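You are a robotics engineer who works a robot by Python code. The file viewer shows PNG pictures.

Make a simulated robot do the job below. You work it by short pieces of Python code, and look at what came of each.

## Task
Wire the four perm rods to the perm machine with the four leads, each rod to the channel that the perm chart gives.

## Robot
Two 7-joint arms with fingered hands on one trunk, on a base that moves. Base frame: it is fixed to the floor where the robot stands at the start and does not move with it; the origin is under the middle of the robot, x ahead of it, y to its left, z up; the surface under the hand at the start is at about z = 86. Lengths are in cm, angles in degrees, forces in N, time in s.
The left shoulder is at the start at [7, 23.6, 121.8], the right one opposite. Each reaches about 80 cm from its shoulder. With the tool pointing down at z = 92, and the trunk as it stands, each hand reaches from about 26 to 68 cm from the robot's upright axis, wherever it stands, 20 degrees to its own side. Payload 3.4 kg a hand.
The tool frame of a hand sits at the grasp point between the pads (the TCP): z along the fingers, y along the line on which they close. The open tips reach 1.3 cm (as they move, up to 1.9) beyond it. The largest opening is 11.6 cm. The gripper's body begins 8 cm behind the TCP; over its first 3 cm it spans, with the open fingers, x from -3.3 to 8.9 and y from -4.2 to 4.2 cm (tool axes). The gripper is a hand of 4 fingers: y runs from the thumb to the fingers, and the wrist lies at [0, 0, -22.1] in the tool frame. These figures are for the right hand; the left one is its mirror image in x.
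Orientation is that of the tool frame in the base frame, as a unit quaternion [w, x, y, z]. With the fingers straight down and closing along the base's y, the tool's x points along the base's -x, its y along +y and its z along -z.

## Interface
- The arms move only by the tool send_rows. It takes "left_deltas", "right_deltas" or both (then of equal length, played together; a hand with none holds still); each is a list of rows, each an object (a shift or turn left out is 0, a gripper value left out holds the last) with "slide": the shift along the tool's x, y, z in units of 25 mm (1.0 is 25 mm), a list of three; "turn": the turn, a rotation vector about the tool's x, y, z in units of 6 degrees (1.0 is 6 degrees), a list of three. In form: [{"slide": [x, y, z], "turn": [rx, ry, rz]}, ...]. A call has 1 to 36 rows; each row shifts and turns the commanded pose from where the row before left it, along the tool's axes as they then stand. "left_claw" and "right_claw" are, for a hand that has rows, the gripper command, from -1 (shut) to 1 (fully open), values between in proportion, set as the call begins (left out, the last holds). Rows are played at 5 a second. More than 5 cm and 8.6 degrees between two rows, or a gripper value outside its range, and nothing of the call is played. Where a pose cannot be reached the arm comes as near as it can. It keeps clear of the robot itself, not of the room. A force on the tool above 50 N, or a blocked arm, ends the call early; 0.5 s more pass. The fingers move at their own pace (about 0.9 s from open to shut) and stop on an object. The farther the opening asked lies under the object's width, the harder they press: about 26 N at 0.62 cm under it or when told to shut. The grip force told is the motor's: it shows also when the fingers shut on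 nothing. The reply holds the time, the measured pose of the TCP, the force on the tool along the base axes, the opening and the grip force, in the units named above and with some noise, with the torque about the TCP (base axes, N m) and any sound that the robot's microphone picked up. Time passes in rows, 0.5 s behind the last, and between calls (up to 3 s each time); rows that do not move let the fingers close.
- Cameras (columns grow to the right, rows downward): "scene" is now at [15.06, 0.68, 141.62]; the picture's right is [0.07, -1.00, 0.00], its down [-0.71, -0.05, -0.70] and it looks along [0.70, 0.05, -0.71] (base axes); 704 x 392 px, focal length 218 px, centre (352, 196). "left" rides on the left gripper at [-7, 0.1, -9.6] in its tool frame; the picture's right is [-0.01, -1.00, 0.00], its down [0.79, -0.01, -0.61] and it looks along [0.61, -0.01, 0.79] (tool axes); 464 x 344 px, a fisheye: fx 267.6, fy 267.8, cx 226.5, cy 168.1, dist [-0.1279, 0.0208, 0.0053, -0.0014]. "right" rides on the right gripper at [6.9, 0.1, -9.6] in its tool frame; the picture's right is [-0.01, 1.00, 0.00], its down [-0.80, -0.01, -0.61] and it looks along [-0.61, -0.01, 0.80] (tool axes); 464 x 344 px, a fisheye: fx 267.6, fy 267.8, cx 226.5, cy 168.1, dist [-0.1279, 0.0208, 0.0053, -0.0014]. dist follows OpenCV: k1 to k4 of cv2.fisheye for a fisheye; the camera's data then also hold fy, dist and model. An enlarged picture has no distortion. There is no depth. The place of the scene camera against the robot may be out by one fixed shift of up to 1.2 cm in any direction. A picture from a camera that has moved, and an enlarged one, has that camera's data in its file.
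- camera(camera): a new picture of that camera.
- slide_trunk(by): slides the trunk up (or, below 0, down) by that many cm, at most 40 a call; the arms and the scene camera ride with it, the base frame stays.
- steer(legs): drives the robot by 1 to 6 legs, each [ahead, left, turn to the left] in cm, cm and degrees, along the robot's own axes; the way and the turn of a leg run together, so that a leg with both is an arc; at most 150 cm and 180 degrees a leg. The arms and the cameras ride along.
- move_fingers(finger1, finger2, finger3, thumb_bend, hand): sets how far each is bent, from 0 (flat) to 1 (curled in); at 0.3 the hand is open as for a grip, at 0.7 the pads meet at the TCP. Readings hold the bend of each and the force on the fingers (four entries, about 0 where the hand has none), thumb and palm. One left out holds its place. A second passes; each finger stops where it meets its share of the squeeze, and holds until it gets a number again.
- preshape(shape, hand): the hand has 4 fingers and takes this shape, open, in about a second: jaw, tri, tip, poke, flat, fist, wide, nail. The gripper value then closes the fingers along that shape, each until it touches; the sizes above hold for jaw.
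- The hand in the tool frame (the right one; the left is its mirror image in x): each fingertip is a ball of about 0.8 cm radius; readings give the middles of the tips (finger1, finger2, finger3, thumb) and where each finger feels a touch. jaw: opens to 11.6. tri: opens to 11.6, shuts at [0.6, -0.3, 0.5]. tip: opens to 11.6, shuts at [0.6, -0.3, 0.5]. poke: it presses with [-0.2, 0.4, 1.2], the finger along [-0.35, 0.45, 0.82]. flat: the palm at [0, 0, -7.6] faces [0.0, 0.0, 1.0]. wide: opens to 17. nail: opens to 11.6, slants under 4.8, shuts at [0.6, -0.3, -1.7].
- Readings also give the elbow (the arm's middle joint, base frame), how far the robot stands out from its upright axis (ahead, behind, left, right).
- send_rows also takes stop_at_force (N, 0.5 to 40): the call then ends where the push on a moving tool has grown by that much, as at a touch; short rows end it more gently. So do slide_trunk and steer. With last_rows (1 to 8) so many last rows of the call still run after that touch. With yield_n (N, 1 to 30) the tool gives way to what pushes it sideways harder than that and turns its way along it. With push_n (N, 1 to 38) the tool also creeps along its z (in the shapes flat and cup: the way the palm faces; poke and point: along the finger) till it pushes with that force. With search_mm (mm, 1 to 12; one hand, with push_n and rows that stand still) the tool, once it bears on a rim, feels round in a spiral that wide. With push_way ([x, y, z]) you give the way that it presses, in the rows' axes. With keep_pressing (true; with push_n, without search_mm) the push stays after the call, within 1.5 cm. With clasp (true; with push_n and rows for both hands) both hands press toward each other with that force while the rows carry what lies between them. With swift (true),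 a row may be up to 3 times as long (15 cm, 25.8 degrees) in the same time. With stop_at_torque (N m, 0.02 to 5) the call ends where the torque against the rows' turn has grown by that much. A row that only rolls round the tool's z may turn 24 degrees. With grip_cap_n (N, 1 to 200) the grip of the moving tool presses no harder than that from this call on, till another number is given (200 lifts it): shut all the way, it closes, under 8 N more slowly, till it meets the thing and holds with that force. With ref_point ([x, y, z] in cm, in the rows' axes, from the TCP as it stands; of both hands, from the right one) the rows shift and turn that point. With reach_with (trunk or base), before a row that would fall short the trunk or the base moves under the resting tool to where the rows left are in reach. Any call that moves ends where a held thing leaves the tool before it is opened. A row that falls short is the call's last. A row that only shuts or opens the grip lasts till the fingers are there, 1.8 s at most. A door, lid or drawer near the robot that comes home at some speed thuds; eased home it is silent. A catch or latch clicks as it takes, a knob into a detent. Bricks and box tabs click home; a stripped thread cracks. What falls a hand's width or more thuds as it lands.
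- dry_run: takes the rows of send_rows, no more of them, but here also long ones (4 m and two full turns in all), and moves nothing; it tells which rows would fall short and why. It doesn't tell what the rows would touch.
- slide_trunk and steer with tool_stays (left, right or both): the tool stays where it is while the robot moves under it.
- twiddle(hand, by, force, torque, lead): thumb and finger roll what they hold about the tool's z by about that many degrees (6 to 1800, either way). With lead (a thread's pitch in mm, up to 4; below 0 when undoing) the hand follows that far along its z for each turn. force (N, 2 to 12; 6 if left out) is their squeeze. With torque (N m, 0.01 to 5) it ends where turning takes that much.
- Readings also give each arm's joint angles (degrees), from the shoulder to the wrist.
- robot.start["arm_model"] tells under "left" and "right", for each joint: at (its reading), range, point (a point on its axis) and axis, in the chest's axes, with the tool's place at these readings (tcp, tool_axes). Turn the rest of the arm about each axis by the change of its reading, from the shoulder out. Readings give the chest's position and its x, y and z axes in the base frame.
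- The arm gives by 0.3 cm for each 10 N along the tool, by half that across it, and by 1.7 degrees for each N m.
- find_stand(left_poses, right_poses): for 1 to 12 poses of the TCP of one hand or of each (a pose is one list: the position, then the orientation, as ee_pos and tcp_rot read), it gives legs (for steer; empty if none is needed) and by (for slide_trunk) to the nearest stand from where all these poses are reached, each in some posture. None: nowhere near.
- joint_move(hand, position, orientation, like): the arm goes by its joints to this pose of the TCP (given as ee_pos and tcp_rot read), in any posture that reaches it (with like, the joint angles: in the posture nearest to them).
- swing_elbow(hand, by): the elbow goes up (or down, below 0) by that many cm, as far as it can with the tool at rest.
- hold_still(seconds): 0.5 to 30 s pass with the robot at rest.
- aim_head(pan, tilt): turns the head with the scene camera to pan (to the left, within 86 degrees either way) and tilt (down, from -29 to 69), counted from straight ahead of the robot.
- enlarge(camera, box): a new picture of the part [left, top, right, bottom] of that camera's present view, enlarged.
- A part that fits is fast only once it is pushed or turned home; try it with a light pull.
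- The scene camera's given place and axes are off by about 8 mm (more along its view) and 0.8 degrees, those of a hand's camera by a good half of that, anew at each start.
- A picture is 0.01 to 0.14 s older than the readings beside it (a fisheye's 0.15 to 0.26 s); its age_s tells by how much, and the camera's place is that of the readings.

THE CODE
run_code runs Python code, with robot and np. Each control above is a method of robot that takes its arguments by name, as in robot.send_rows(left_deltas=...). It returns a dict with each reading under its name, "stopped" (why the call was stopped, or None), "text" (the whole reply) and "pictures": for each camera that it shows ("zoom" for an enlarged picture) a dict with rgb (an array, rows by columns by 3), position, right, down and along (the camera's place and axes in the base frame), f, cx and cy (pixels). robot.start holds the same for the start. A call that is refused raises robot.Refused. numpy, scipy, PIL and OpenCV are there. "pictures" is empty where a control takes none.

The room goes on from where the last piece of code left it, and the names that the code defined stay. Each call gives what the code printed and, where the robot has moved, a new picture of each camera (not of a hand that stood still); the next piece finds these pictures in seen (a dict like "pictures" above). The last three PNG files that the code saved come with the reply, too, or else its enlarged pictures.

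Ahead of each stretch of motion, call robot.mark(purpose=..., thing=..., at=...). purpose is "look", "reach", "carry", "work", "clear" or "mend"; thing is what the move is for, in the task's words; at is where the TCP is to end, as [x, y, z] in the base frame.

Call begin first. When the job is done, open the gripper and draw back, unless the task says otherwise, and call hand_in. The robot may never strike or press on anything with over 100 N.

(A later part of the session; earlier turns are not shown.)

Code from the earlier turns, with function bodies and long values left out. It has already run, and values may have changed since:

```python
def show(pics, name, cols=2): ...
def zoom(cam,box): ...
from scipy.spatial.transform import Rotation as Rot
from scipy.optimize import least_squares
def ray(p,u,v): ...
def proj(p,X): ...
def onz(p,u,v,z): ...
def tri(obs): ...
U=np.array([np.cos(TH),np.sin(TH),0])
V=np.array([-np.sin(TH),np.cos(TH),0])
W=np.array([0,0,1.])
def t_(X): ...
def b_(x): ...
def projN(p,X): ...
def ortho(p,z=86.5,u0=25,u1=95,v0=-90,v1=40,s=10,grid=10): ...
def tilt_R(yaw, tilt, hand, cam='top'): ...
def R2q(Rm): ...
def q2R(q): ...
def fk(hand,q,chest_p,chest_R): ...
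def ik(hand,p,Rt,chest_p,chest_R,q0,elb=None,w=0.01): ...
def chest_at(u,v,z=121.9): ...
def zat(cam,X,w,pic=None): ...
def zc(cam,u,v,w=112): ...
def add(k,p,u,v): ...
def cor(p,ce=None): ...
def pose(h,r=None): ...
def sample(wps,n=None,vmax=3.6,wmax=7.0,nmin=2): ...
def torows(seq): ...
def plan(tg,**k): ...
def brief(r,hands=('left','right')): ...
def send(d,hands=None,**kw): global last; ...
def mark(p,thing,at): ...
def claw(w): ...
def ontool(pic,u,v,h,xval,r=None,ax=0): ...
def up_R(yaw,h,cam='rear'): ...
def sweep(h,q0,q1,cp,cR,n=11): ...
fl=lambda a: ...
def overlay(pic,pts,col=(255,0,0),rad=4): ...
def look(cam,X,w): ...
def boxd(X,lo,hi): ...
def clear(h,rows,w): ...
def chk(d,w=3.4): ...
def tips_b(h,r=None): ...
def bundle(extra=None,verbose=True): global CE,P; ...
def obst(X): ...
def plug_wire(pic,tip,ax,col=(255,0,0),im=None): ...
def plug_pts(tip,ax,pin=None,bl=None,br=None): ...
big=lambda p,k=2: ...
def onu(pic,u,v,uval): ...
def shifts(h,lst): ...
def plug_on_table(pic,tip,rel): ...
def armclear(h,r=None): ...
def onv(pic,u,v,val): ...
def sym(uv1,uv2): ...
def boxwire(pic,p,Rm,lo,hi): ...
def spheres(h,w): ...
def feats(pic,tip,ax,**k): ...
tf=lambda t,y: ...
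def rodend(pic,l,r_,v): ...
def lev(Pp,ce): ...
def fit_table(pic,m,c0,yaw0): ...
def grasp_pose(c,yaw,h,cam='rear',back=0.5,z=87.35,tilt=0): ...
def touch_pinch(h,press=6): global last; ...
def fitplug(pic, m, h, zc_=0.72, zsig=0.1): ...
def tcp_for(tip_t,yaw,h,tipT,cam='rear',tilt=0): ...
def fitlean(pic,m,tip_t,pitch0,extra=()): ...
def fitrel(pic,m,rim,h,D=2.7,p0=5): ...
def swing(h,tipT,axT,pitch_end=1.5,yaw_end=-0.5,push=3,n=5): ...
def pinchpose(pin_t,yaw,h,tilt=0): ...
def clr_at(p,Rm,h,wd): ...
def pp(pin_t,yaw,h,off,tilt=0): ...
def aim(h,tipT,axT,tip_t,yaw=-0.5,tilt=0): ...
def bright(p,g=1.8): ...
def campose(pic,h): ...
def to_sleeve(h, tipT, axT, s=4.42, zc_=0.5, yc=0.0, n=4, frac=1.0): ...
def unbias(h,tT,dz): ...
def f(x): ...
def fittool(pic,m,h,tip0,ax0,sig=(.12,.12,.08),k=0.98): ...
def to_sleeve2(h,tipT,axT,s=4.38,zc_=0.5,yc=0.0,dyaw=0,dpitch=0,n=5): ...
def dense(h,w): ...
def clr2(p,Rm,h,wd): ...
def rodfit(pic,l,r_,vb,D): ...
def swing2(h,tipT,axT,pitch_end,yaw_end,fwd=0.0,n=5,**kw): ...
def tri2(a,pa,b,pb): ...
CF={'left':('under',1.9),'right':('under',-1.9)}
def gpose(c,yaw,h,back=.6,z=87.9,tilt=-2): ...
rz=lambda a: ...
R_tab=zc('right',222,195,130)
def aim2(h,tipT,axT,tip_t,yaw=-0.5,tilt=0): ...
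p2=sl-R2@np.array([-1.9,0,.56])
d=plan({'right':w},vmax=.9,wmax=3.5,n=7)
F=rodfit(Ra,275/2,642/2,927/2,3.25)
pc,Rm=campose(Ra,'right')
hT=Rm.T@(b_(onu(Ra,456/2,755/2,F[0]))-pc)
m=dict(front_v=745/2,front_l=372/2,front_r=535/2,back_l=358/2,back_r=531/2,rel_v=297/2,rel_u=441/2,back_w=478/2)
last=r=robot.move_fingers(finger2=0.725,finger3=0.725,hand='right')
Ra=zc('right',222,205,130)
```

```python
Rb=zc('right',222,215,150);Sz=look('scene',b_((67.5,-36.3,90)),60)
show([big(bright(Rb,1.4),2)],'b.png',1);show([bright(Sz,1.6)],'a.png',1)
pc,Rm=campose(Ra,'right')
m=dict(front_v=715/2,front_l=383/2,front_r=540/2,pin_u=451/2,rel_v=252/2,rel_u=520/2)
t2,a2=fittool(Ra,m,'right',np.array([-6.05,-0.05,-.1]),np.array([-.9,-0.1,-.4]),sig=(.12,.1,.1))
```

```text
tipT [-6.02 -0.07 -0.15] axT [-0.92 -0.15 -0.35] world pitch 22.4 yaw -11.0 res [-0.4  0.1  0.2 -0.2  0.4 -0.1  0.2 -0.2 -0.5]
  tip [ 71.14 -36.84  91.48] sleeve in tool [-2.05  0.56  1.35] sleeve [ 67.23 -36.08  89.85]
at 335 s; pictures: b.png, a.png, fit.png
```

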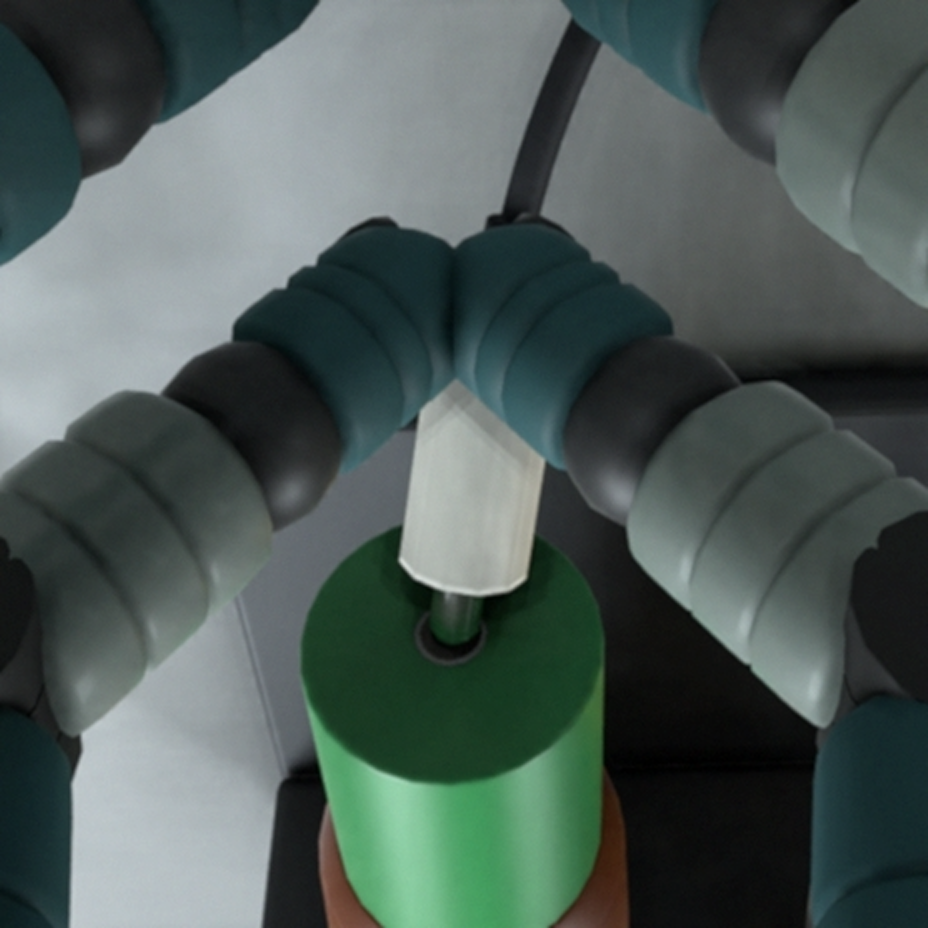

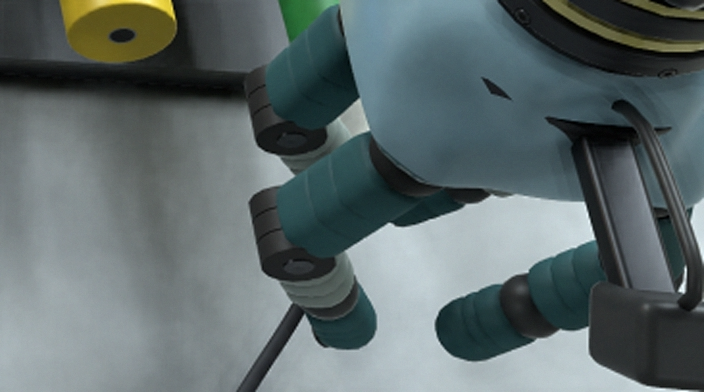

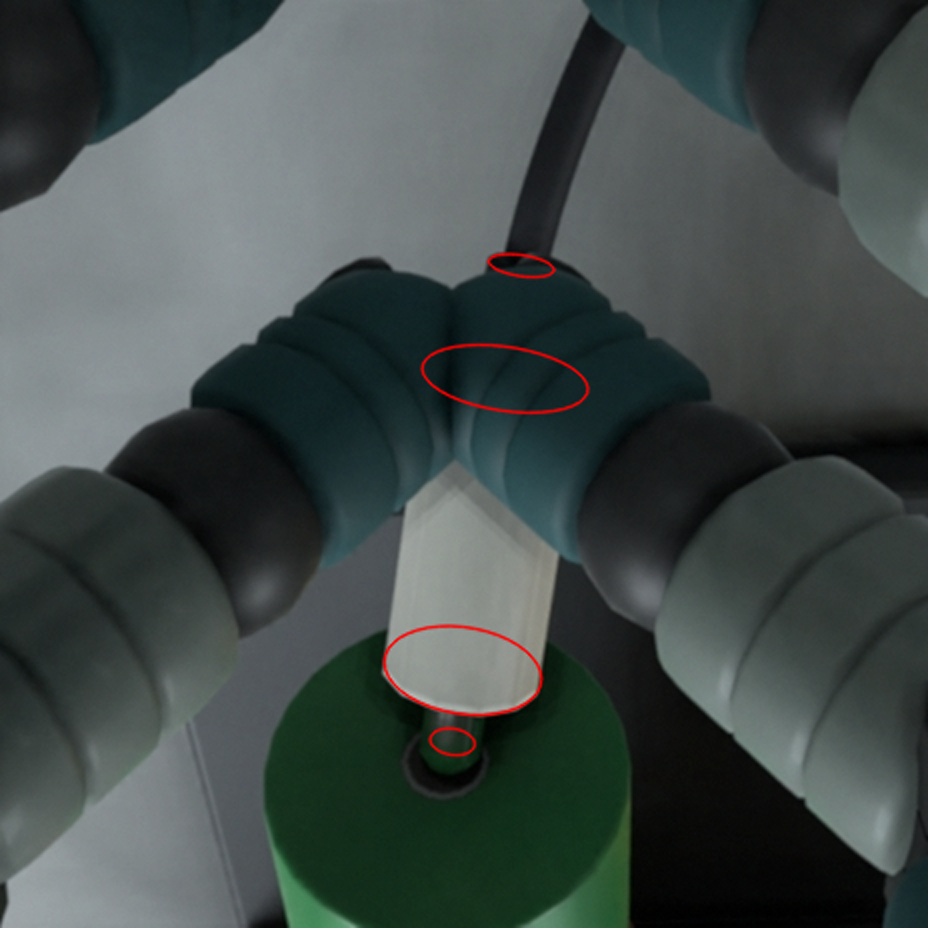

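```python
mark('mend','lead plug sleeve at the green rod',pose('right')[0]+b_((-.1,.45,-.95)))
r=send({'right_deltas':shifts('right',[(-.1,0,.2),(-.1,0,.2)])})
last=r=robot.move_fingers(finger2=0.635,finger3=0.635,hand='right');brief(r,['right'])
Ra=zc('right',222,205,140);Ra['Rm']=pose('right')[1];show([big(bright(Ra,1.4),2)],'b.png',1)
```

```text
t 336.0 stopped None
right tcp [ 65.05 -36.65  91.7 ] z [ 0.03  0.   -1.  ] y [0.03 1.   0.  ] F [-1.58  0.34  0.  ] T [-0.04  0.01 -0.02] w 1.7 grip 0.1
   tips [[1.88, 1.59, 0.56], [-1.93, 0.63, 0.36], [-1.82, -0.58, 0.38], [1.93, -1.57, 0.49]] ff [0.0, 0.0, 0.0, 0.0, 0.0, 0.1] bend [0.65, 0.71, 0.71, 0.64]
   q [78.0, 49.1, -106.4, 83.8, -96.9, 62.4, 129.3] elbow [ 40.69 -50.73 127.4 ]
  | right joints allow a turn about the tool's z of: [40.0, -300.0]
  | chest position: [16.62, -2.8, 132.35]
  | stops so far: 1, the hardest at 54 N
t 336.8 stopped None
right tcp [ 65.06 -36.68  91.7 ] z [ 0.03  0.   -1.  ] y [0.03 1.   0.  ] F [0.  0.  0.5] T [-0.01  0.   -0.01] w 1.7 grip 0.0
   tips [[1.88, 1.59, 0.56], [-1.92, 1.86, 0.46], [-1.86, -1.76, 0.37], [1.93, -1.57, 0.49]] ff [0.0, 0.0, 0.0, 0.1, 0.0, 0.1] bend [0.65, 0.64, 0.63, 0.64]
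   q [78.0, 49.1, -106.4, 83.7, -96.9, 62.4, 129.3] elbow [ 40.69 -50.73 127.4 ]
  | left_mean force: [-0.03, -0.15, 0.0]
  | right_mean force: [-0.07, -0.12, -0.38]
  | chest position: [16.63, -2.8, 132.35]
  | stops so far: 1, the hardest at 54 N
at 337 s; pictures: scene, right, b.png
```

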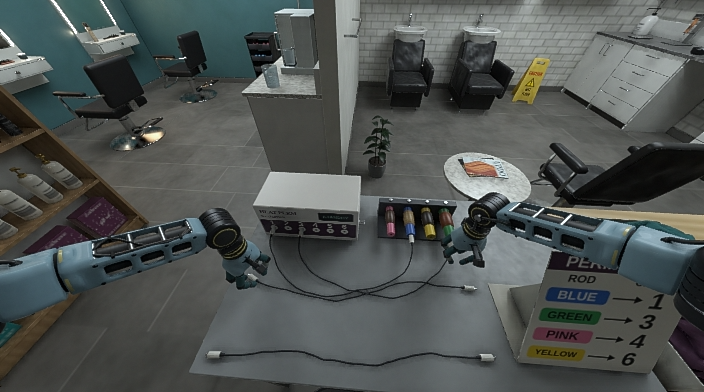

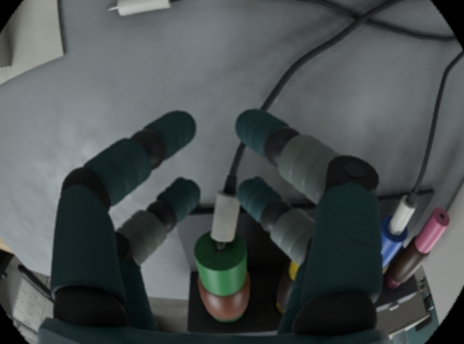

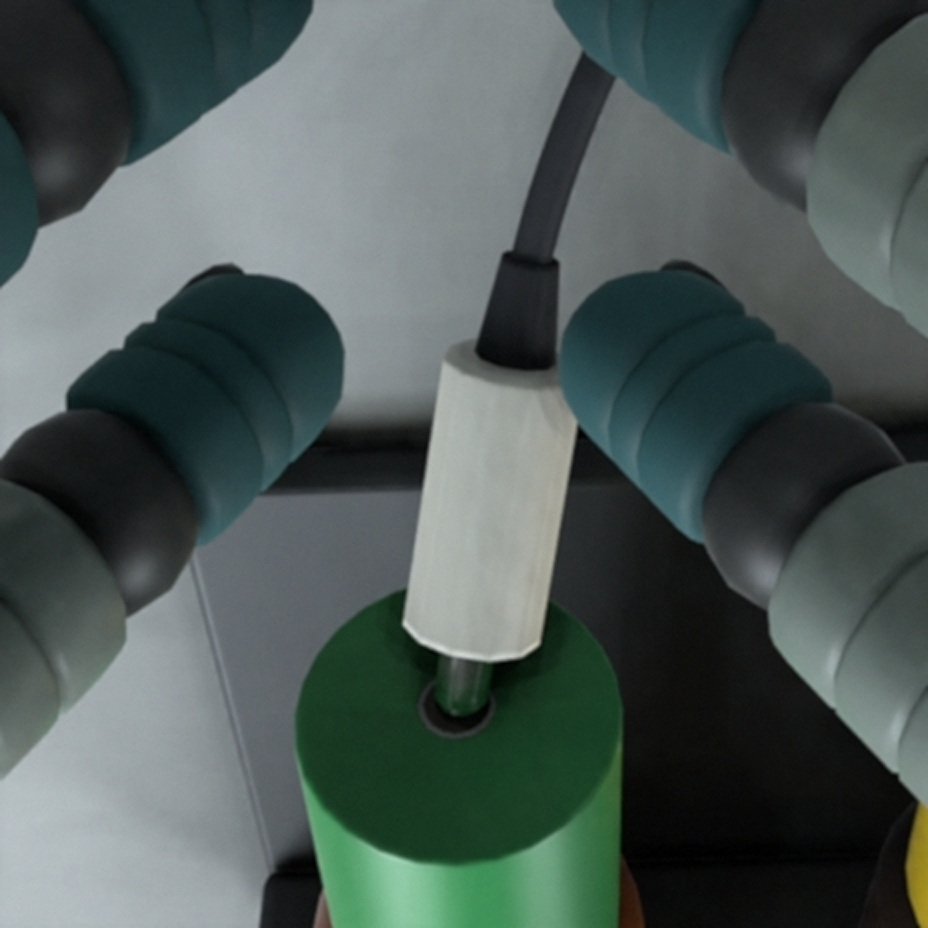

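```python
def fit2(pic,m,h,tip0,ax0,sig=(.12,.12,.08),k=1.0,save=True):
    Rm=pic['Rm'];cam=np.array([6.9,.1,-9.6]) if h=='right' else np.array([-7,.1,-9.6]);pc=pic['position']-Rm@cam
    def mk(x): return x[:3],np.array([np.cos(x[3])*np.cos(x[4]),np.cos(x[3])*np.sin(x[4]),-np.sin(x[3])])
    def f(x):
        tp,ax=mk(x);F=feats(pic,pc+Rm@(cam+(tp-cam)/k),Rm@ax)
        return np.array([(F[q]-m[q])/1.0 for q in m]+list((tp-tip0)/np.array(sig)))
    o=least_squares(f,[*tip0,np.arcsin(-ax0[2]),np.arctan2(ax0[1],ax0[0])]);tp,ax=mk(o.x);A=t_(Rm@ax)
    print('tipT',tp,'axT',ax,'pitch %.1f yaw %.1f'%(np.degrees(np.arcsin(A[2])),np.degrees(np.arctan2(A[1],A[0]))),'sleeveT',tp-4.35*ax,'res',o.fun.round(1))
    if save: im=plug_wire(pic,pc+Rm@(cam+(tp-cam)/k),Rm@ax,im=bright(pic,1.3)['rgb']);show([big(dict(pic,rgb=im),2)],'fit.png',1)
    return tp,ax
R_tab['Rm']=tilt_R(93.3,-2,'right','under')
m0=dict(front_v=581/2,front_l=358/2,front_r=533/2,back_l=333/2,back_r=529/2,rel_v=86/2,rel_u=423/2,back_w=287/2)
for k in (.98,1.0,1.01): fit2(R_tab,m0,'right',np.array([-3.9,0,.6]),np.array([-1,0.01,0]),sig=(1,1,1),k=k,save=False)
print('truth: tip z .70, sleeve z .85')
F=rodfit(Ra,295/2,624/2,864/2,3.25);pc,Rm=campose(Ra,'right')
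hT=Rm.T@(b_(onu(Ra,456/2,708/2,F[0]))-pc);print('hole in tool',hT,Rm.T@(b_(F)-pc),'tcp',t_(pc))
m=dict(front_v=662/2,front_l=403/2,front_r=543/2,back_l=442/2,rel_v=251/2,rel_u=530/2,back_w=386/2,pin_u=464/2)
t1,a1=fit2(Ra,m,'right',np.array([-6.3,.0,.4]),np.array([-.9,-.15,-.35]),sig=(1,1,1),k=1.005)
t2,a2=fit2(Ra,m,'right',hT+np.array([0,0,.05]),np.array([-.9,-.15,-.35]),sig=(.15,.1,.1),k=1.005)
```

```text
tipT [-3.7   0.01  0.46] axT [-1.    0.01 -0.04] pitch 0.2 yaw 93.7 sleeveT [ 0.64 -0.02  0.62] res [-0.   0.2 -0.1 -0.5  0.1  0.1  0.3 -0.1  0.2  0.  -0.1]
tipT [-3.92  0.01  0.66] axT [-1.    0.01 -0.04] pitch 0.1 yaw 93.7 sleeveT [ 0.43 -0.02  0.83] res [-0.   0.2 -0.1 -0.5  0.1  0.1  0.3 -0.1 -0.   0.   0.1]
tipT [-4.03  0.    0.77] axT [-1.    0.01 -0.04] pitch 0.1 yaw 93.7 sleeveT [ 0.32 -0.02  0.93] res [-0.   0.2 -0.1 -0.5  0.1  0.1  0.3 -0.1 -0.1  0.   0.2]
truth: tip z .70, sleeve z .85
face [ 71.25 -36.88  91.49]
hole in tool [-6.24 -0.01  0.24] [-6.24  0.02  0.24] tcp [ 65.01 -36.69  91.52]
tipT [-6.53  0.04  0.46] axT [-0.9  -0.15 -0.4 ] pitch 25.7 yaw -11.9 sleeveT [-2.61  0.71  2.22] res [ 0.   0.5  0.3  0.  -0.1 -0.2  0.  -0.7 -0.2  0.   0.1]
tipT [-6.45  0.04  0.38] axT [-0.9  -0.15 -0.4 ] pitch 25.6 yaw -11.9 sleeveT [-2.52  0.71  2.13] res [ 0.9  0.2  0.5 -0.1 -0.8  0.  -0.1 -0.8 -1.3  0.5  0.9]
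at 337 s; pictures: fit.png
```

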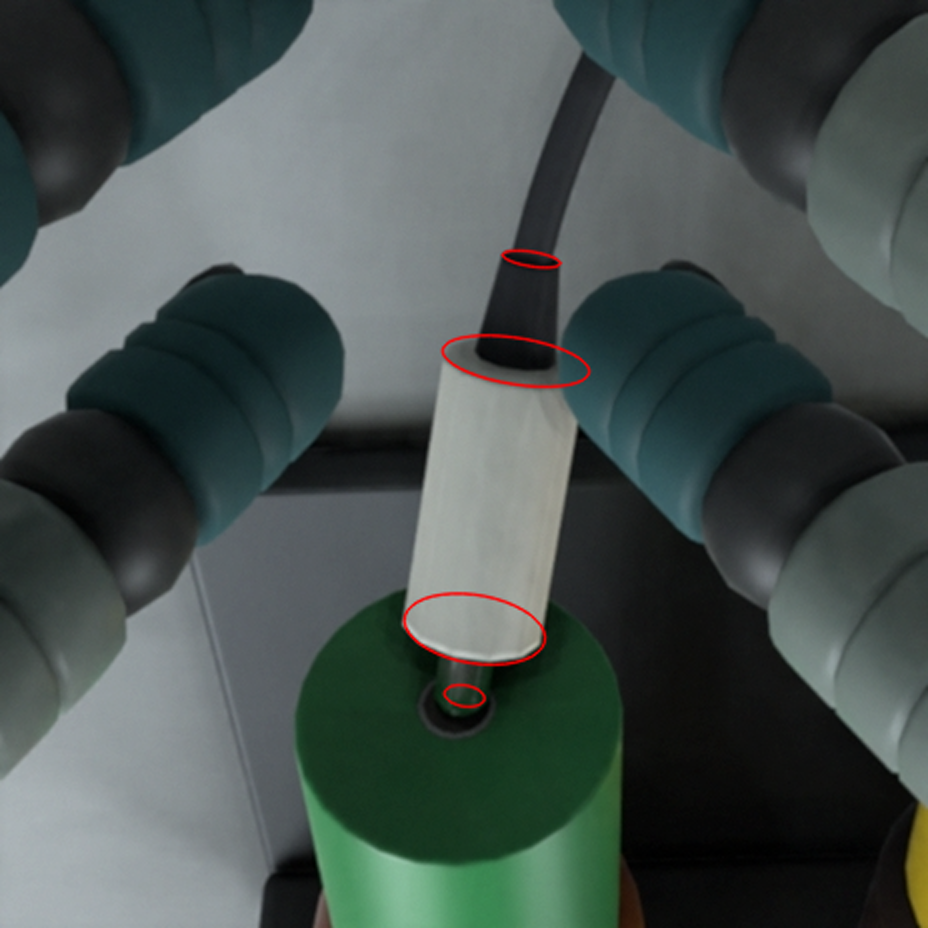

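```python
def to_slv(h,tipT,axT,s,tilt,zc_=.47,dyaw=0,yc=0.03):
    p,Rm=pose(h);A=t_(Rm@axT);yaw=np.degrees(np.arctan2(A[1],A[0]))+dyaw
    R2=tilt_R(yaw,tilt,h,CF[h][0]);p2=p+Rm@(tipT-axT*s)-R2@np.array([CF[h][1],yc,zc_]);print('to',t_(p2),'yaw %.1f'%yaw);return p2,R2
tT,aT=fit2(Ra,m,'right',np.array([-6.52,.02,.46]),np.array([-.9,-.15,-.35]),sig=(.2,.2,.15),k=1.003,save=False)
p2,R2=to_slv('right',tT,aT,4.5,9,zc_=.45,dyaw=1.5)
d=plan({'right':[(p2,R2)]},n=5);chk(d,2.1)
r=send(d);armclear('right')
Ra=zc('right',222,205,140);Ra['Rm']=pose('right')[1];show([big(bright(Ra,1.4),2)],'b.png',1)
```

```text
tipT [-6.51  0.04  0.44] axT [-0.9  -0.15 -0.4 ] pitch 25.7 yaw -11.9 sleeveT [-2.59  0.71  2.2 ] res [-0.   0.5  0.3  0.1 -0.  -0.2  0.1 -0.7  0.1  0.1 -0.1]
to [ 65.69 -35.7   89.67] yaw -10.4
right 5 rows; clearance {'rods': (2.5, 'knuckle', 4), 'chart': (9.1, 'wrist', 1), 'table': (2.1, 'tip', 4)}
every row is in reach
t 338.4 stopped None
right tcp [ 65.73 -35.66  89.62] z [ 0.15 -0.03 -0.99] y [0.18 0.98 0.  ] F [-0.11  0.89 -0.1 ] T [ 0.   -0.02 -0.02] w 1.7 grip 0.0
   tips [[1.88, 1.59, 0.56], [-1.92, 1.86, 0.46], [-1.86, -1.76, 0.37], [1.93, -1.57, 0.49]] ff [0.0, 0.1, 0.0, 0.1, 0.0, 0.0] bend [0.65, 0.63, 0.63, 0.64]
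   q [75.7, 48.8, -107.8, 87.1, -107.6, 56.0, 147.0] elbow [ 40.97 -50.64 126.58]
  | right joints allow a turn about the tool's z of: [30.0, -320.0]
  | chest position: [16.62, -2.79, 132.35]
  | stops so far: 1, the hardest at 54 N
forearm axis to chart 7.5
at 338 s; pictures: scene, right, b.png
```

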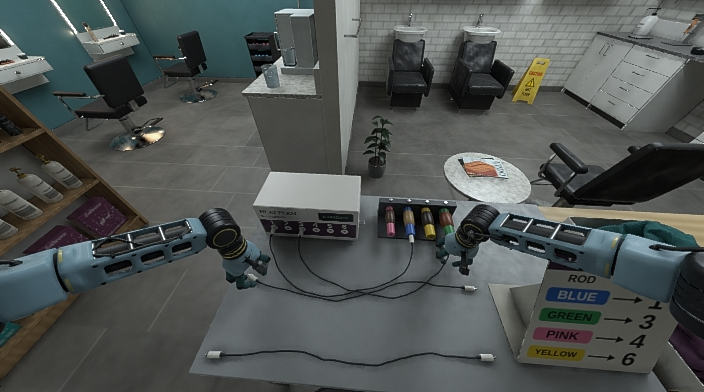

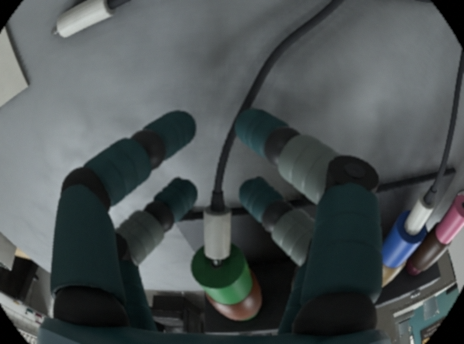

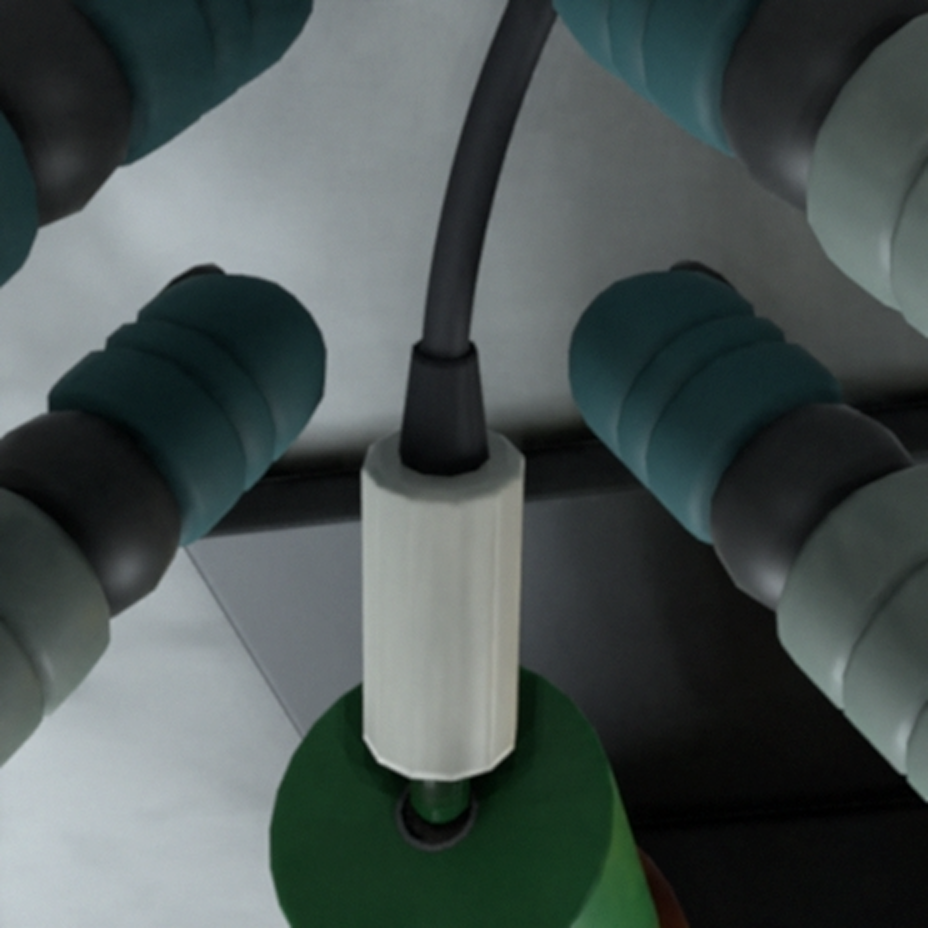

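```python
m=dict(front_v=781/2,front_l=363/2,front_r=517/2,back_l=361/2,back_r=525/2,rel_v=338/2,rel_u=445/2,back_w=500/2,pin_u=440/2)
tT,aT=fit2(Ra,m,'right',np.array([-6.2,-.05,-.85]),np.array([-.95,-.02,-.29]),sig=(1,1,1),k=1.003)
c0=np.array([-1.9,.04,.46]);s=(tT-c0)@aT;print('s',s,'offset of axis from centres',tT-s*aT-c0)
```

```text
tipT [-6.34 -0.15 -0.89] axT [-0.95 -0.04 -0.3 ] pitch 26.2 yaw -12.9 sleeveT [-2.2   0.01  0.42] res [ 0.1  0.4 -0.1  0.2  0.2 -0.1 -0.4  0.1 -0.3 -0.1 -0.1 -0. ]
s 4.646015292847339 offset of axis from centres [-0.01 -0.01  0.04]
at 338 s; pictures: fit.png
```

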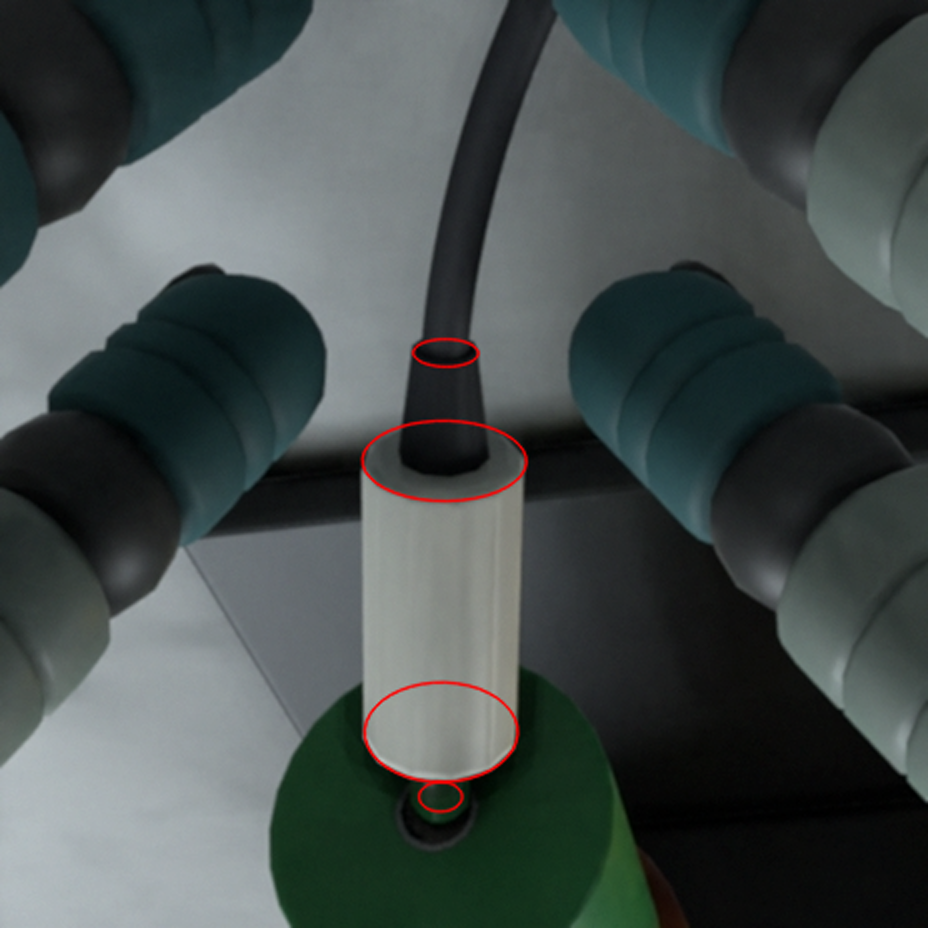

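```python
last=r=robot.move_fingers(finger2=0.677,finger3=0.677,hand='right');brief(r,['right'])
Ra=zc('right',222,205,140);Ra['Rm']=pose('right')[1];show([big(bright(Ra,1.4),2)],'b.png',1)
```

```text
t 339.3 stopped None
right tcp [ 65.72 -35.65  89.58] z [ 0.15 -0.03 -0.99] y [ 0.18  0.98 -0.  ] F [ 1.27  0.62 -0.4 ] T [-0.   -0.03  0.  ] w 1.7 grip 0.1
   tips [[1.88, 1.59, 0.56], [-1.93, 1.28, 0.38], [-1.88, -1.16, 0.42], [1.93, -1.57, 0.49]] ff [0.1, 0.0, 0.1, 0.0, 0.0, 0.0] bend [0.65, 0.67, 0.67, 0.64]
   q [75.7, 48.6, -107.8, 87.0, -107.5, 56.1, 146.9] elbow [ 40.53 -50.54 126.49]
  | left_mean force: [0.16, -0.03, -0.15]
  | right_mean force: [-0.28, -0.02, 0.08]
  | chest position: [16.62, -2.79, 132.35]
  | stops so far: 1, the hardest at 54 N
at 339 s; pictures: scene, b.png
```

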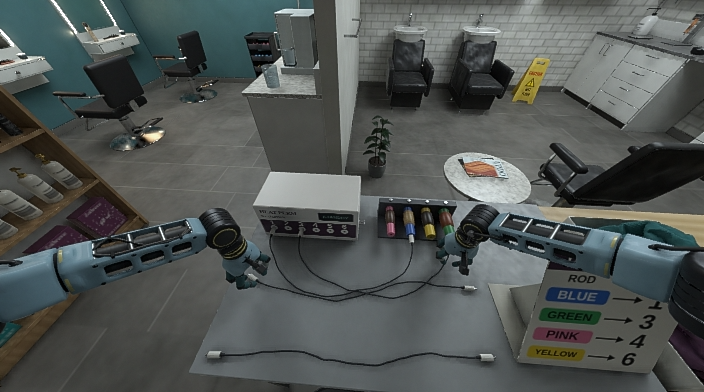

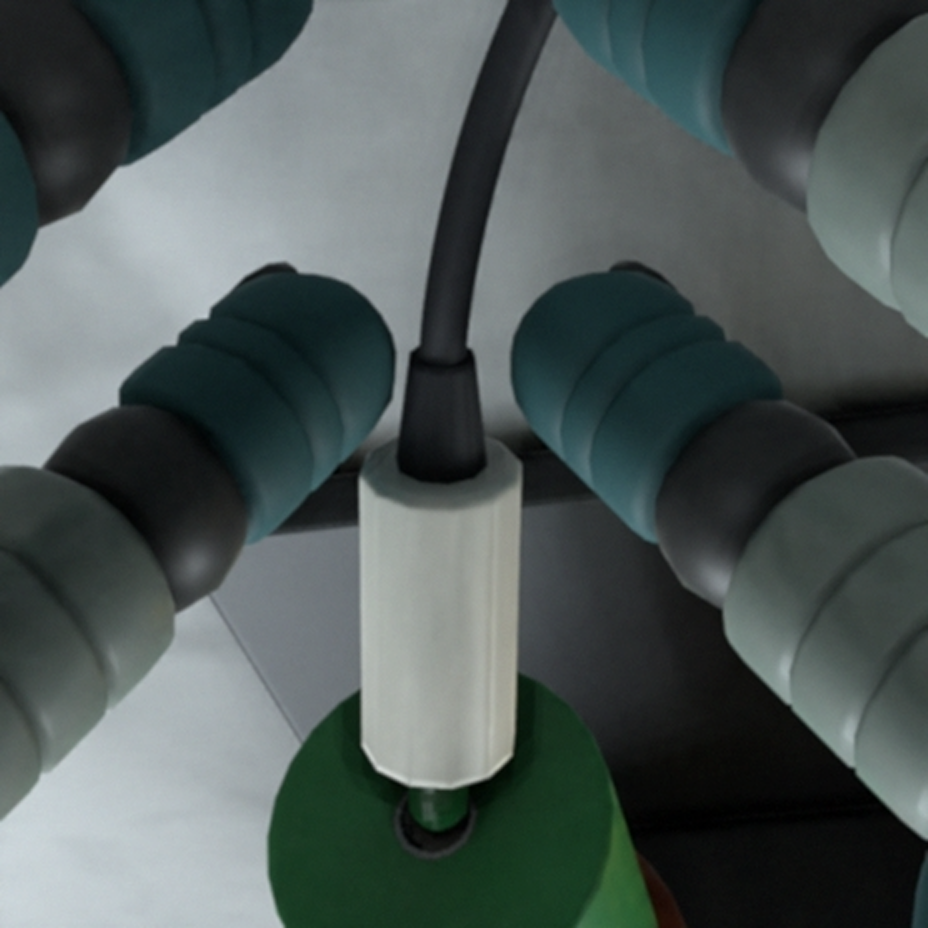

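```python
last=r=robot.move_fingers(finger2=0.687,finger3=0.685,hand='right');brief(r,['right'])
Ra=zc('right',222,205,140);Ra['Rm']=pose('right')[1];show([big(bright(Ra,1.4),2)],'a.png',1)
if max(r['right_finger forces'][:4])<1.5:
    mark('work','lead into the green rod',b_((66.2,-36.9,91.7)))
    r=send({'right_deltas':[{'slide':fl((aT*.09+np.array([0,-.01,0.004]))/2.5)}]*9},stop_at_force=2.5)
    Ra=zc('right',222,205,140);Ra['Rm']=pose('right')[1];show([big(bright(Ra,1.4),2)],'b.png',1)
```

```text
t 340.2 stopped None
right tcp [ 65.72 -35.65  89.58] z [ 0.15 -0.03 -0.99] y [ 0.18  0.98 -0.  ] F [ 0.66 -0.55  0.1 ] T [-0.01  0.03 -0.01] w 1.7 grip 0.0
   tips [[1.88, 1.59, 0.56], [-1.9, 1.13, 0.55], [-1.88, -1.16, 0.42], [1.93, -1.57, 0.49]] ff [0.1, 0.0, 0.1, 0.1, 0.0, 0.1] bend [0.65, 0.68, 0.68, 0.64]
   q [75.7, 48.6, -107.8, 87.0, -107.5, 56.1, 146.9] elbow [ 40.53 -50.54 126.49]
  | left_mean force: [-0.29, -0.12, 0.28]
  | right_mean force: [0.09, -0.2, -0.09]
  | chest position: [16.62, -2.79, 132.35]
  | stops so far: 1, the hardest at 54 N
t 342.4 stopped stopped in row 9 (right hand): the force on the tool changed by as much as was asked; the commanded pose now lies on the row's line, as far along as the tool got
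right tcp [ 66.15 -35.74  89.71] z [ 0.14 -0.03 -0.99] y [ 0.18  0.98 -0.  ] F [-1.64  0.46  0.3 ] T [ 0.01 -0.    0.  ] w 1.7 grip 2.2
   tips [[1.88, 1.59, 0.56], [-1.89, 1.13, 0.36], [-1.85, -1.17, 0.49], [1.93, -1.57, 0.49]] ff [0.0, 2.6, 1.9, 0.0, 0.0, 0.0] bend [0.65, 0.68, 0.68, 0.64]
   q [75.7, 48.3, -107.4, 85.8, -106.7, 56.4, 145.7] elbow [ 40.61 -50.55 126.7 ]
  | right_touch: [-, [-2.23, 0.66, 0.32], [-2.32, -0.57, 0.32], -]
  | right joints allow a turn about the tool's z of: [30.0, -320.0]
  | chest position: [16.59, -2.8, 132.35]
  | stops so far: 1, the hardest at 54 N
  | stopped in row 9 (right hand): the force on the tool changed by as much as was asked; the commanded pose now lies on the row's line, as far along as the tool got
at 342 s; pictures: scene, right, a.png, b.png
```

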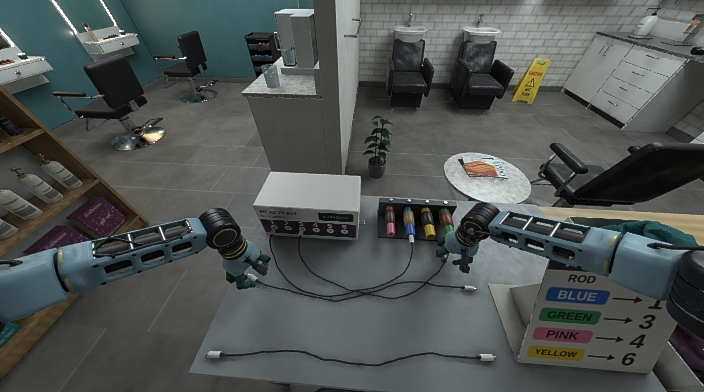

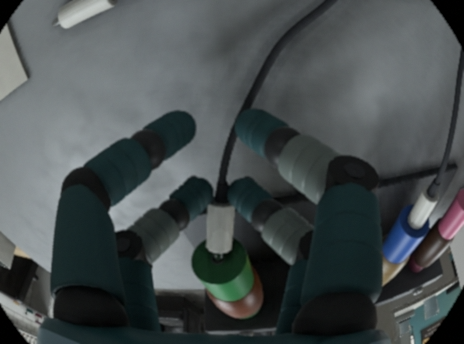

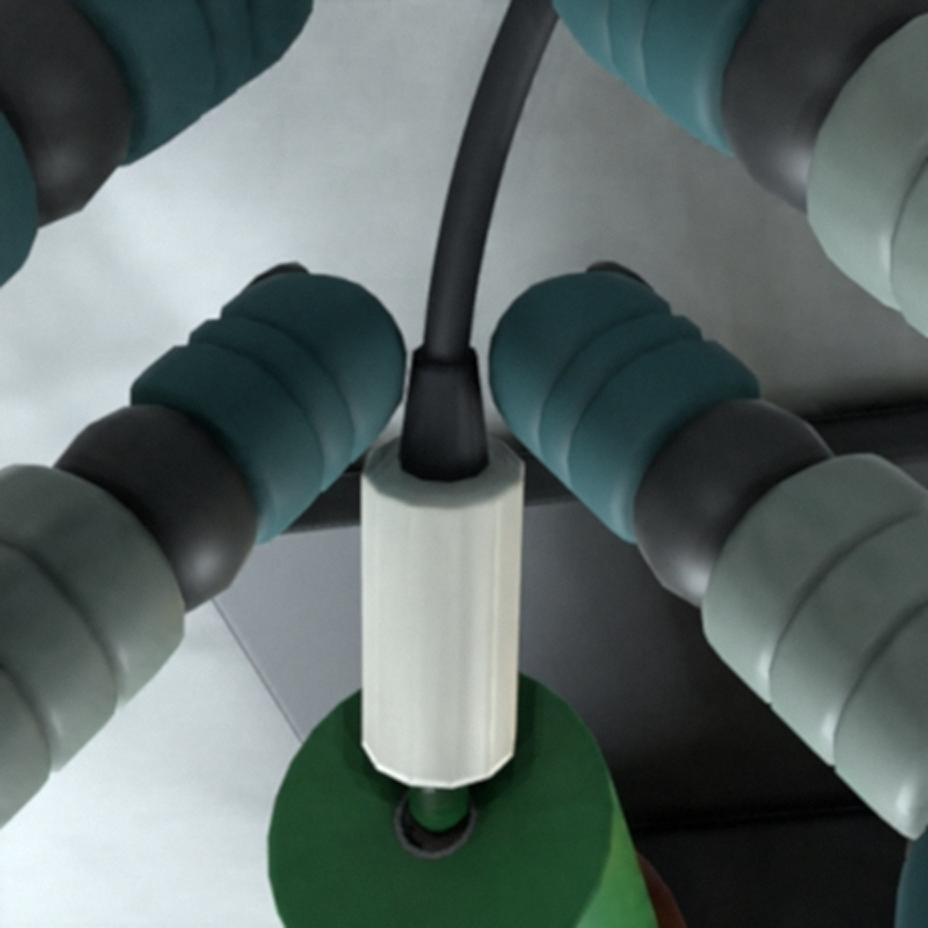

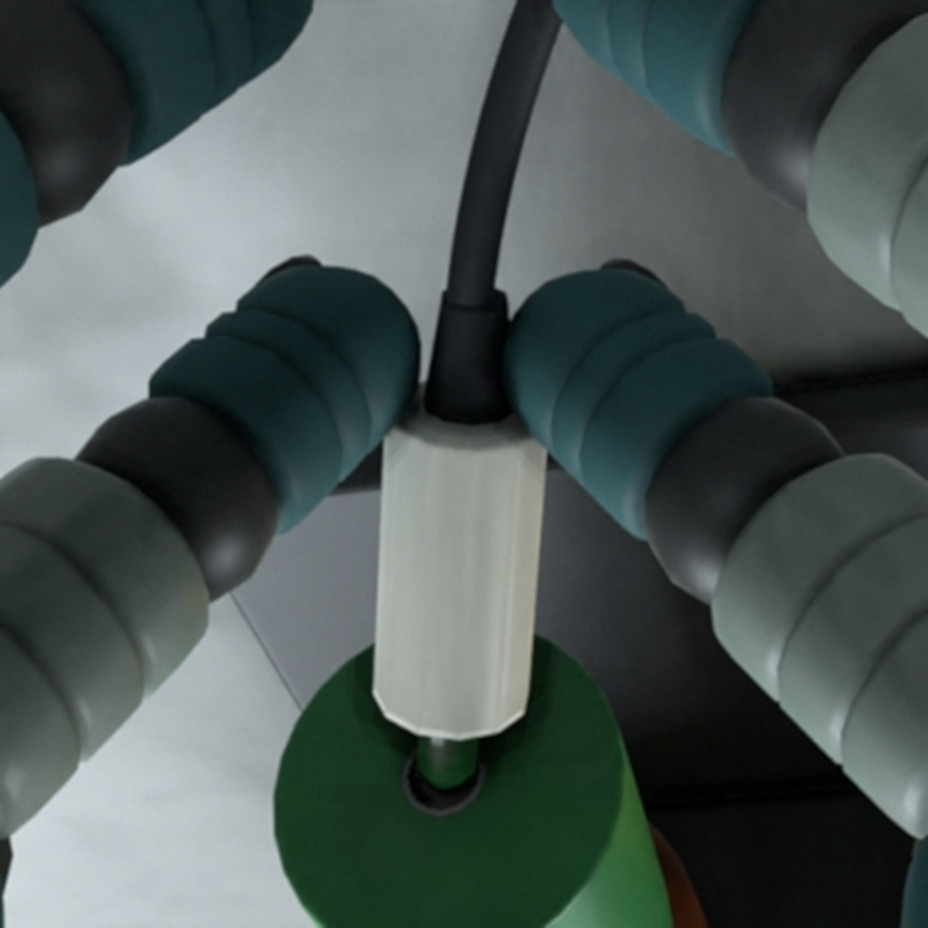

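```python
m=dict(front_v=739/2,front_l=373/2,front_r=529/2,rel_v=286/2,rel_u=475/2,back_w=449/2,pin_u=448/2)
tT,aT=fit2(Ra,m,'right',np.array([-5.85,-.1,-.8]),np.array([-.95,-.02,-.29]),sig=(.15,.3,.1),k=1.003)
pc,Rm=campose(Ra,'right');q=cor(Ra);o,dv=ray(q,444/2,779/2)
cam=np.array([6.9,.1,-9.6])
# hole = point of its ray nearest to the known face plane (tool-frame fit scale)
t=np.linspace(0,2*np.pi,720)[:,None];ring=np.cos(t)*V+np.sin(t)*W
def f(s_):
    Q=projN(q,o+dv*s_[0]+ring*3.32/2);return [Q[:,0].min()-274/2,Q[:,0].max()-624/2]
s_=least_squares(f,[15.]);Hb=o+dv*s_.x[0];print('hole',t_(Hb),s_.fun,'tip-hole',t_(pc+Rm@tT-Hb))
Rz=zc('right',219,254,45);show([big(bright(Rz,2.2),2)],'b.png',1)
```

```text
tipT [-5.84 -0.1  -0.83] axT [-0.95 -0.08 -0.3 ] pitch 26.2 yaw -15.4 sleeveT [-1.71  0.24  0.5 ] res [-0.1  0.4  0.2  0.1 -0.1  0.  -0.5  0.1 -0.  -0.3]
hole [ 71.75 -36.98  91.22] [-1.23 -1.16] tip-hole [-0.14  0.06 -0.02]
at 342 s; pictures: fit.png, b.png
```

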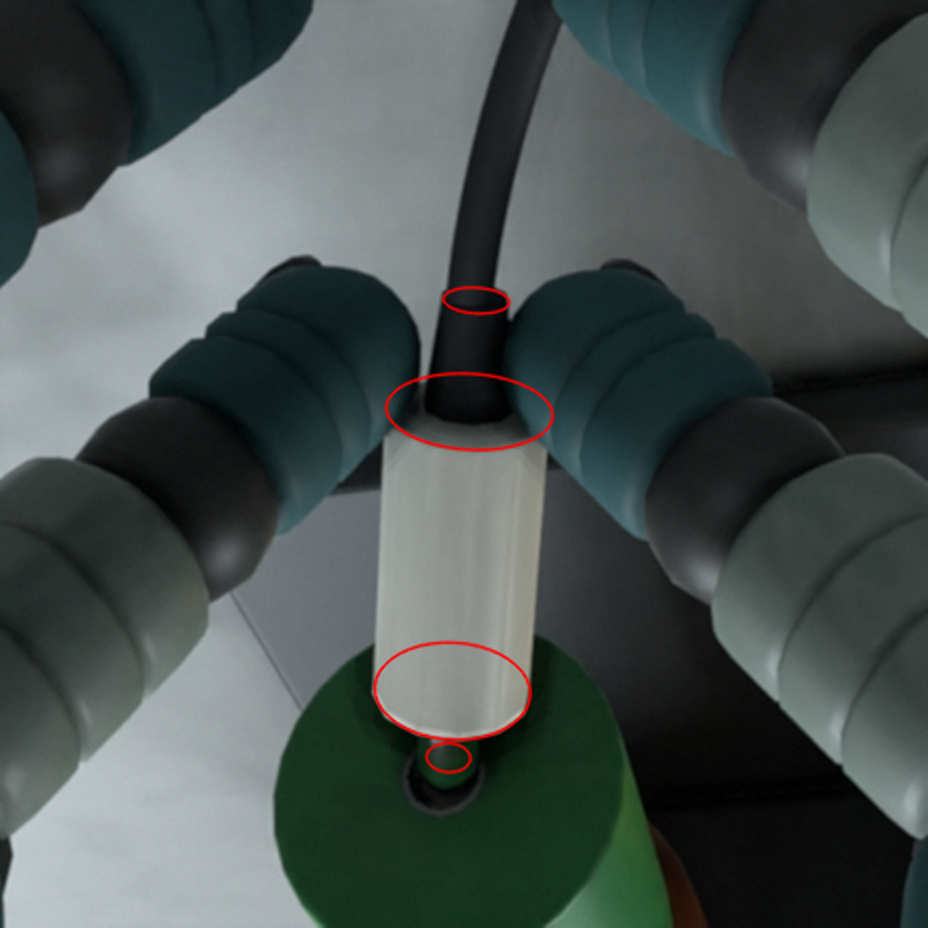

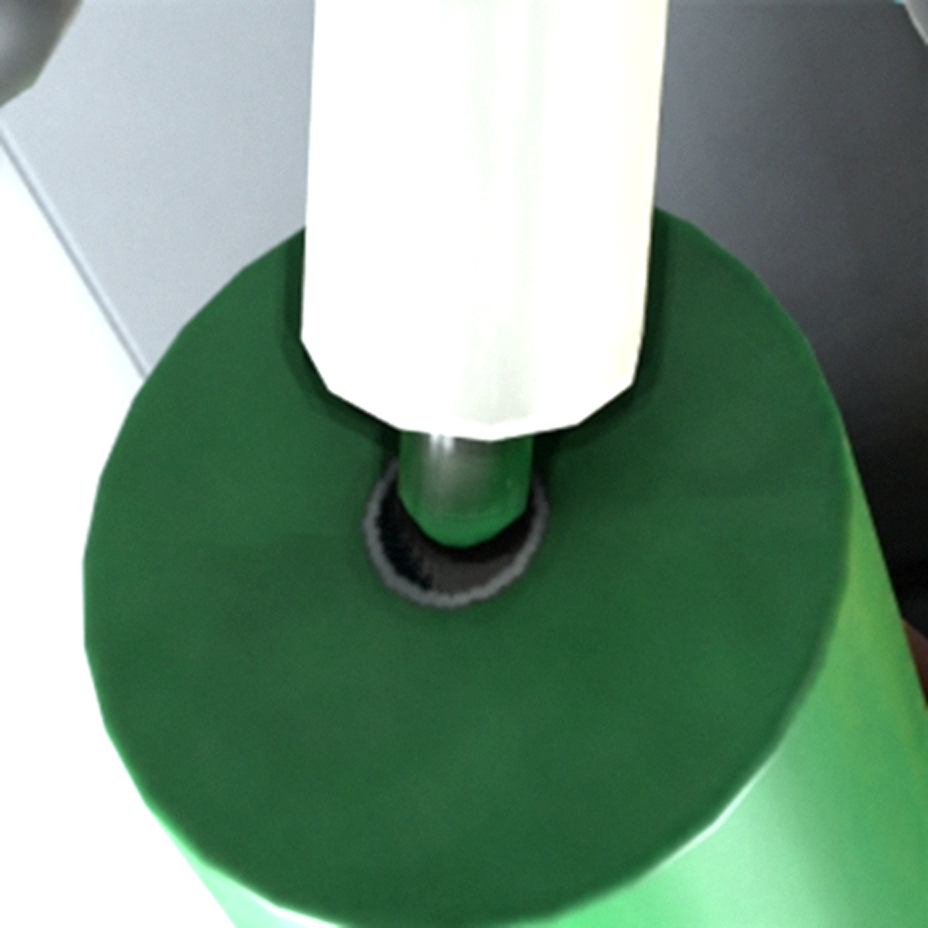

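```python
last=r=robot.move_fingers(finger2=0.712,finger3=0.708,hand='right');brief(r,['right'])
Ra=zc('right',222,205,140);Ra['Rm']=pose('right')[1];show([big(bright(Ra,1.4),2)],'b.png',1)
```

```text
t 343.3 stopped None
right tcp [ 66.11 -35.74  89.7 ] z [ 0.14 -0.03 -0.99] y [ 0.18  0.98 -0.  ] F [-2.86  1.21 -0.3 ] T [0.02 0.03 0.04] w 1.7 grip 6.0
   tips [[1.88, 1.59, 0.56], [-1.9, 0.78, 0.61], [-1.91, -0.93, 0.61], [1.93, -1.57, 0.49]] ff [0.0, 6.4, 5.3, 0.0, 0.0, 0.0] bend [0.65, 0.69, 0.68, 0.64]
   q [75.7, 48.3, -107.4, 85.8, -106.7, 56.4, 145.7] elbow [ 40.61 -50.55 126.7 ]
  | left_mean force: [0.32, -0.15, 0.14]
  | right_mean force: [-2.77, 0.02, -0.08]
  | right_touch: [-, [-2.22, 0.4, 0.45], [-2.3, -0.57, 0.51], -]
  | chest position: [16.57, -2.81, 132.35]
  | stops so far: 1, the hardest at 54 N
at 343 s; pictures: scene, b.png
```

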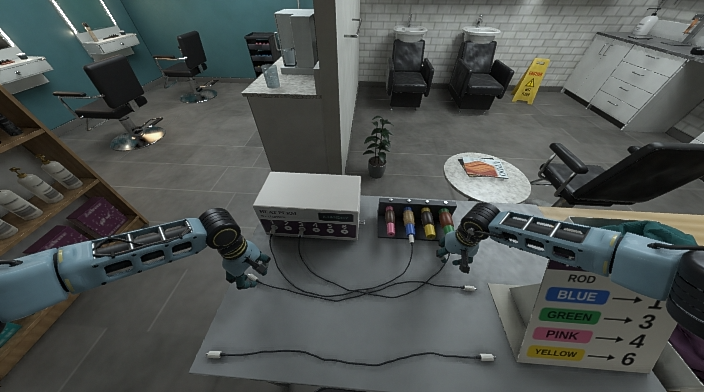

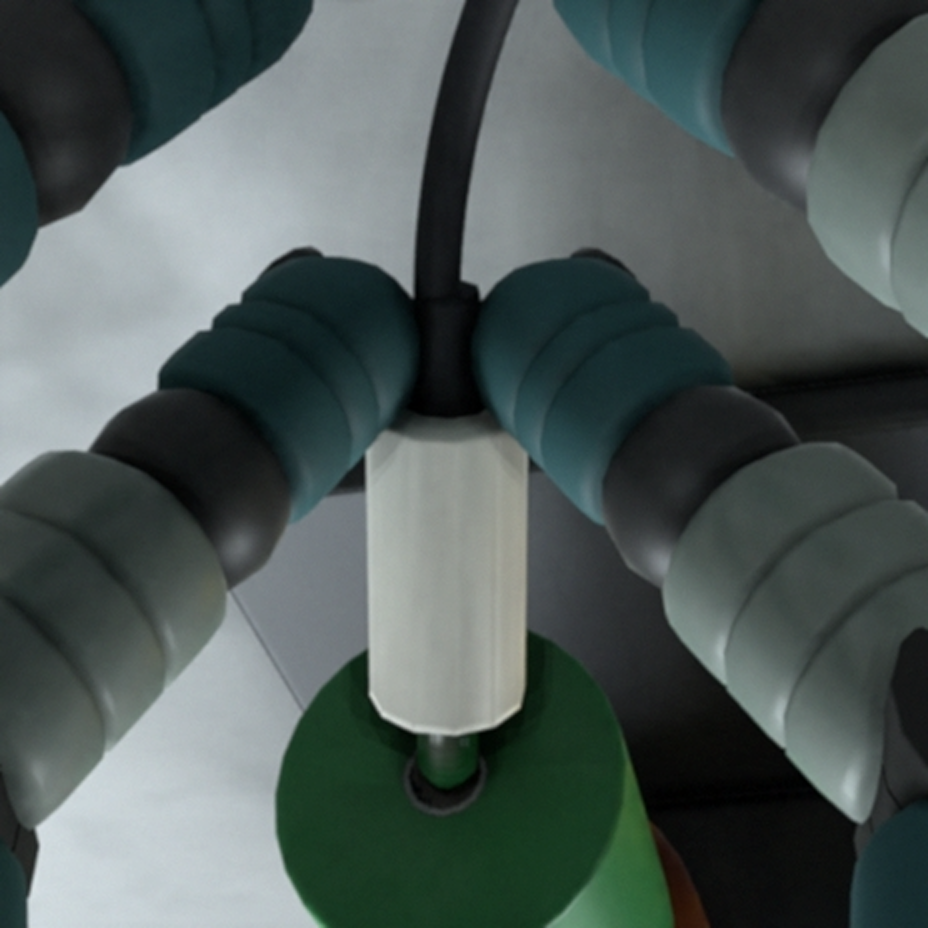

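```python
m=dict(front_v=736/2,front_l=369/2,front_r=526/2,rel_v=281/2,rel_u=446/2,back_w=444/2,pin_u=448/2)
tT,aT=fit2(Ra,m,'right',np.array([-5.85,-.1,-.83]),np.array([-.95,-.02,-.29]),sig=(.12,.3,.1),k=1.003,save=False)
aT=tT-np.array([-1.9,-.07,.6]);print(np.linalg.norm(aT));aT/=np.linalg.norm(aT);print(aT,t_(pose('right')[1]@aT))
p,Rm=pose('right');want=Rm.T@b_((1,-.009,.012));want/=np.linalg.norm(want);c=np.cross(aT,want);rv=np.arcsin(np.linalg.norm(c))*c/np.linalg.norm(c)
R2=Rm@Rot.from_rotvec(rv).as_matrix();p2=p+Rm@tT-R2@tT
d=plan({'right':[(p2,R2),(p2+U*1.3,R2)]},n=8);chk(d,1.7);print(t_(p2),t_(R2[:,2]),t_(R2[:,1]),clr2(p2+U*1.0,R2,'right',1.0))
```

```text
tipT [-5.79 -0.09 -0.83] axT [-0.95 -0.03 -0.31] pitch 26.5 yaw -12.1 sleeveT [-1.66  0.03  0.52] res [-0.   0.3 -0.2  0.2 -0.  -0.1 -0.1  0.5  0.  -0. ]
4.148496855095415
[-0.94 -0.01 -0.34] [ 0.86 -0.16  0.48]
right 8 rows; clearance {'rods': (1.0, 'knuckle', 7), 'chart': (9.7, 'wrist', 0), 'table': (2.4, 'tip', 0)}
every row is in reach
[ 65.87 -36.67  92.52] [-0.33 -0.04 -0.94] [ 0.    1.   -0.05] {'pink': 12.01, 'blue': 5.79, 'yellow': 1.37, 'green': 1.77}
at 343 s; pictures: scene
```

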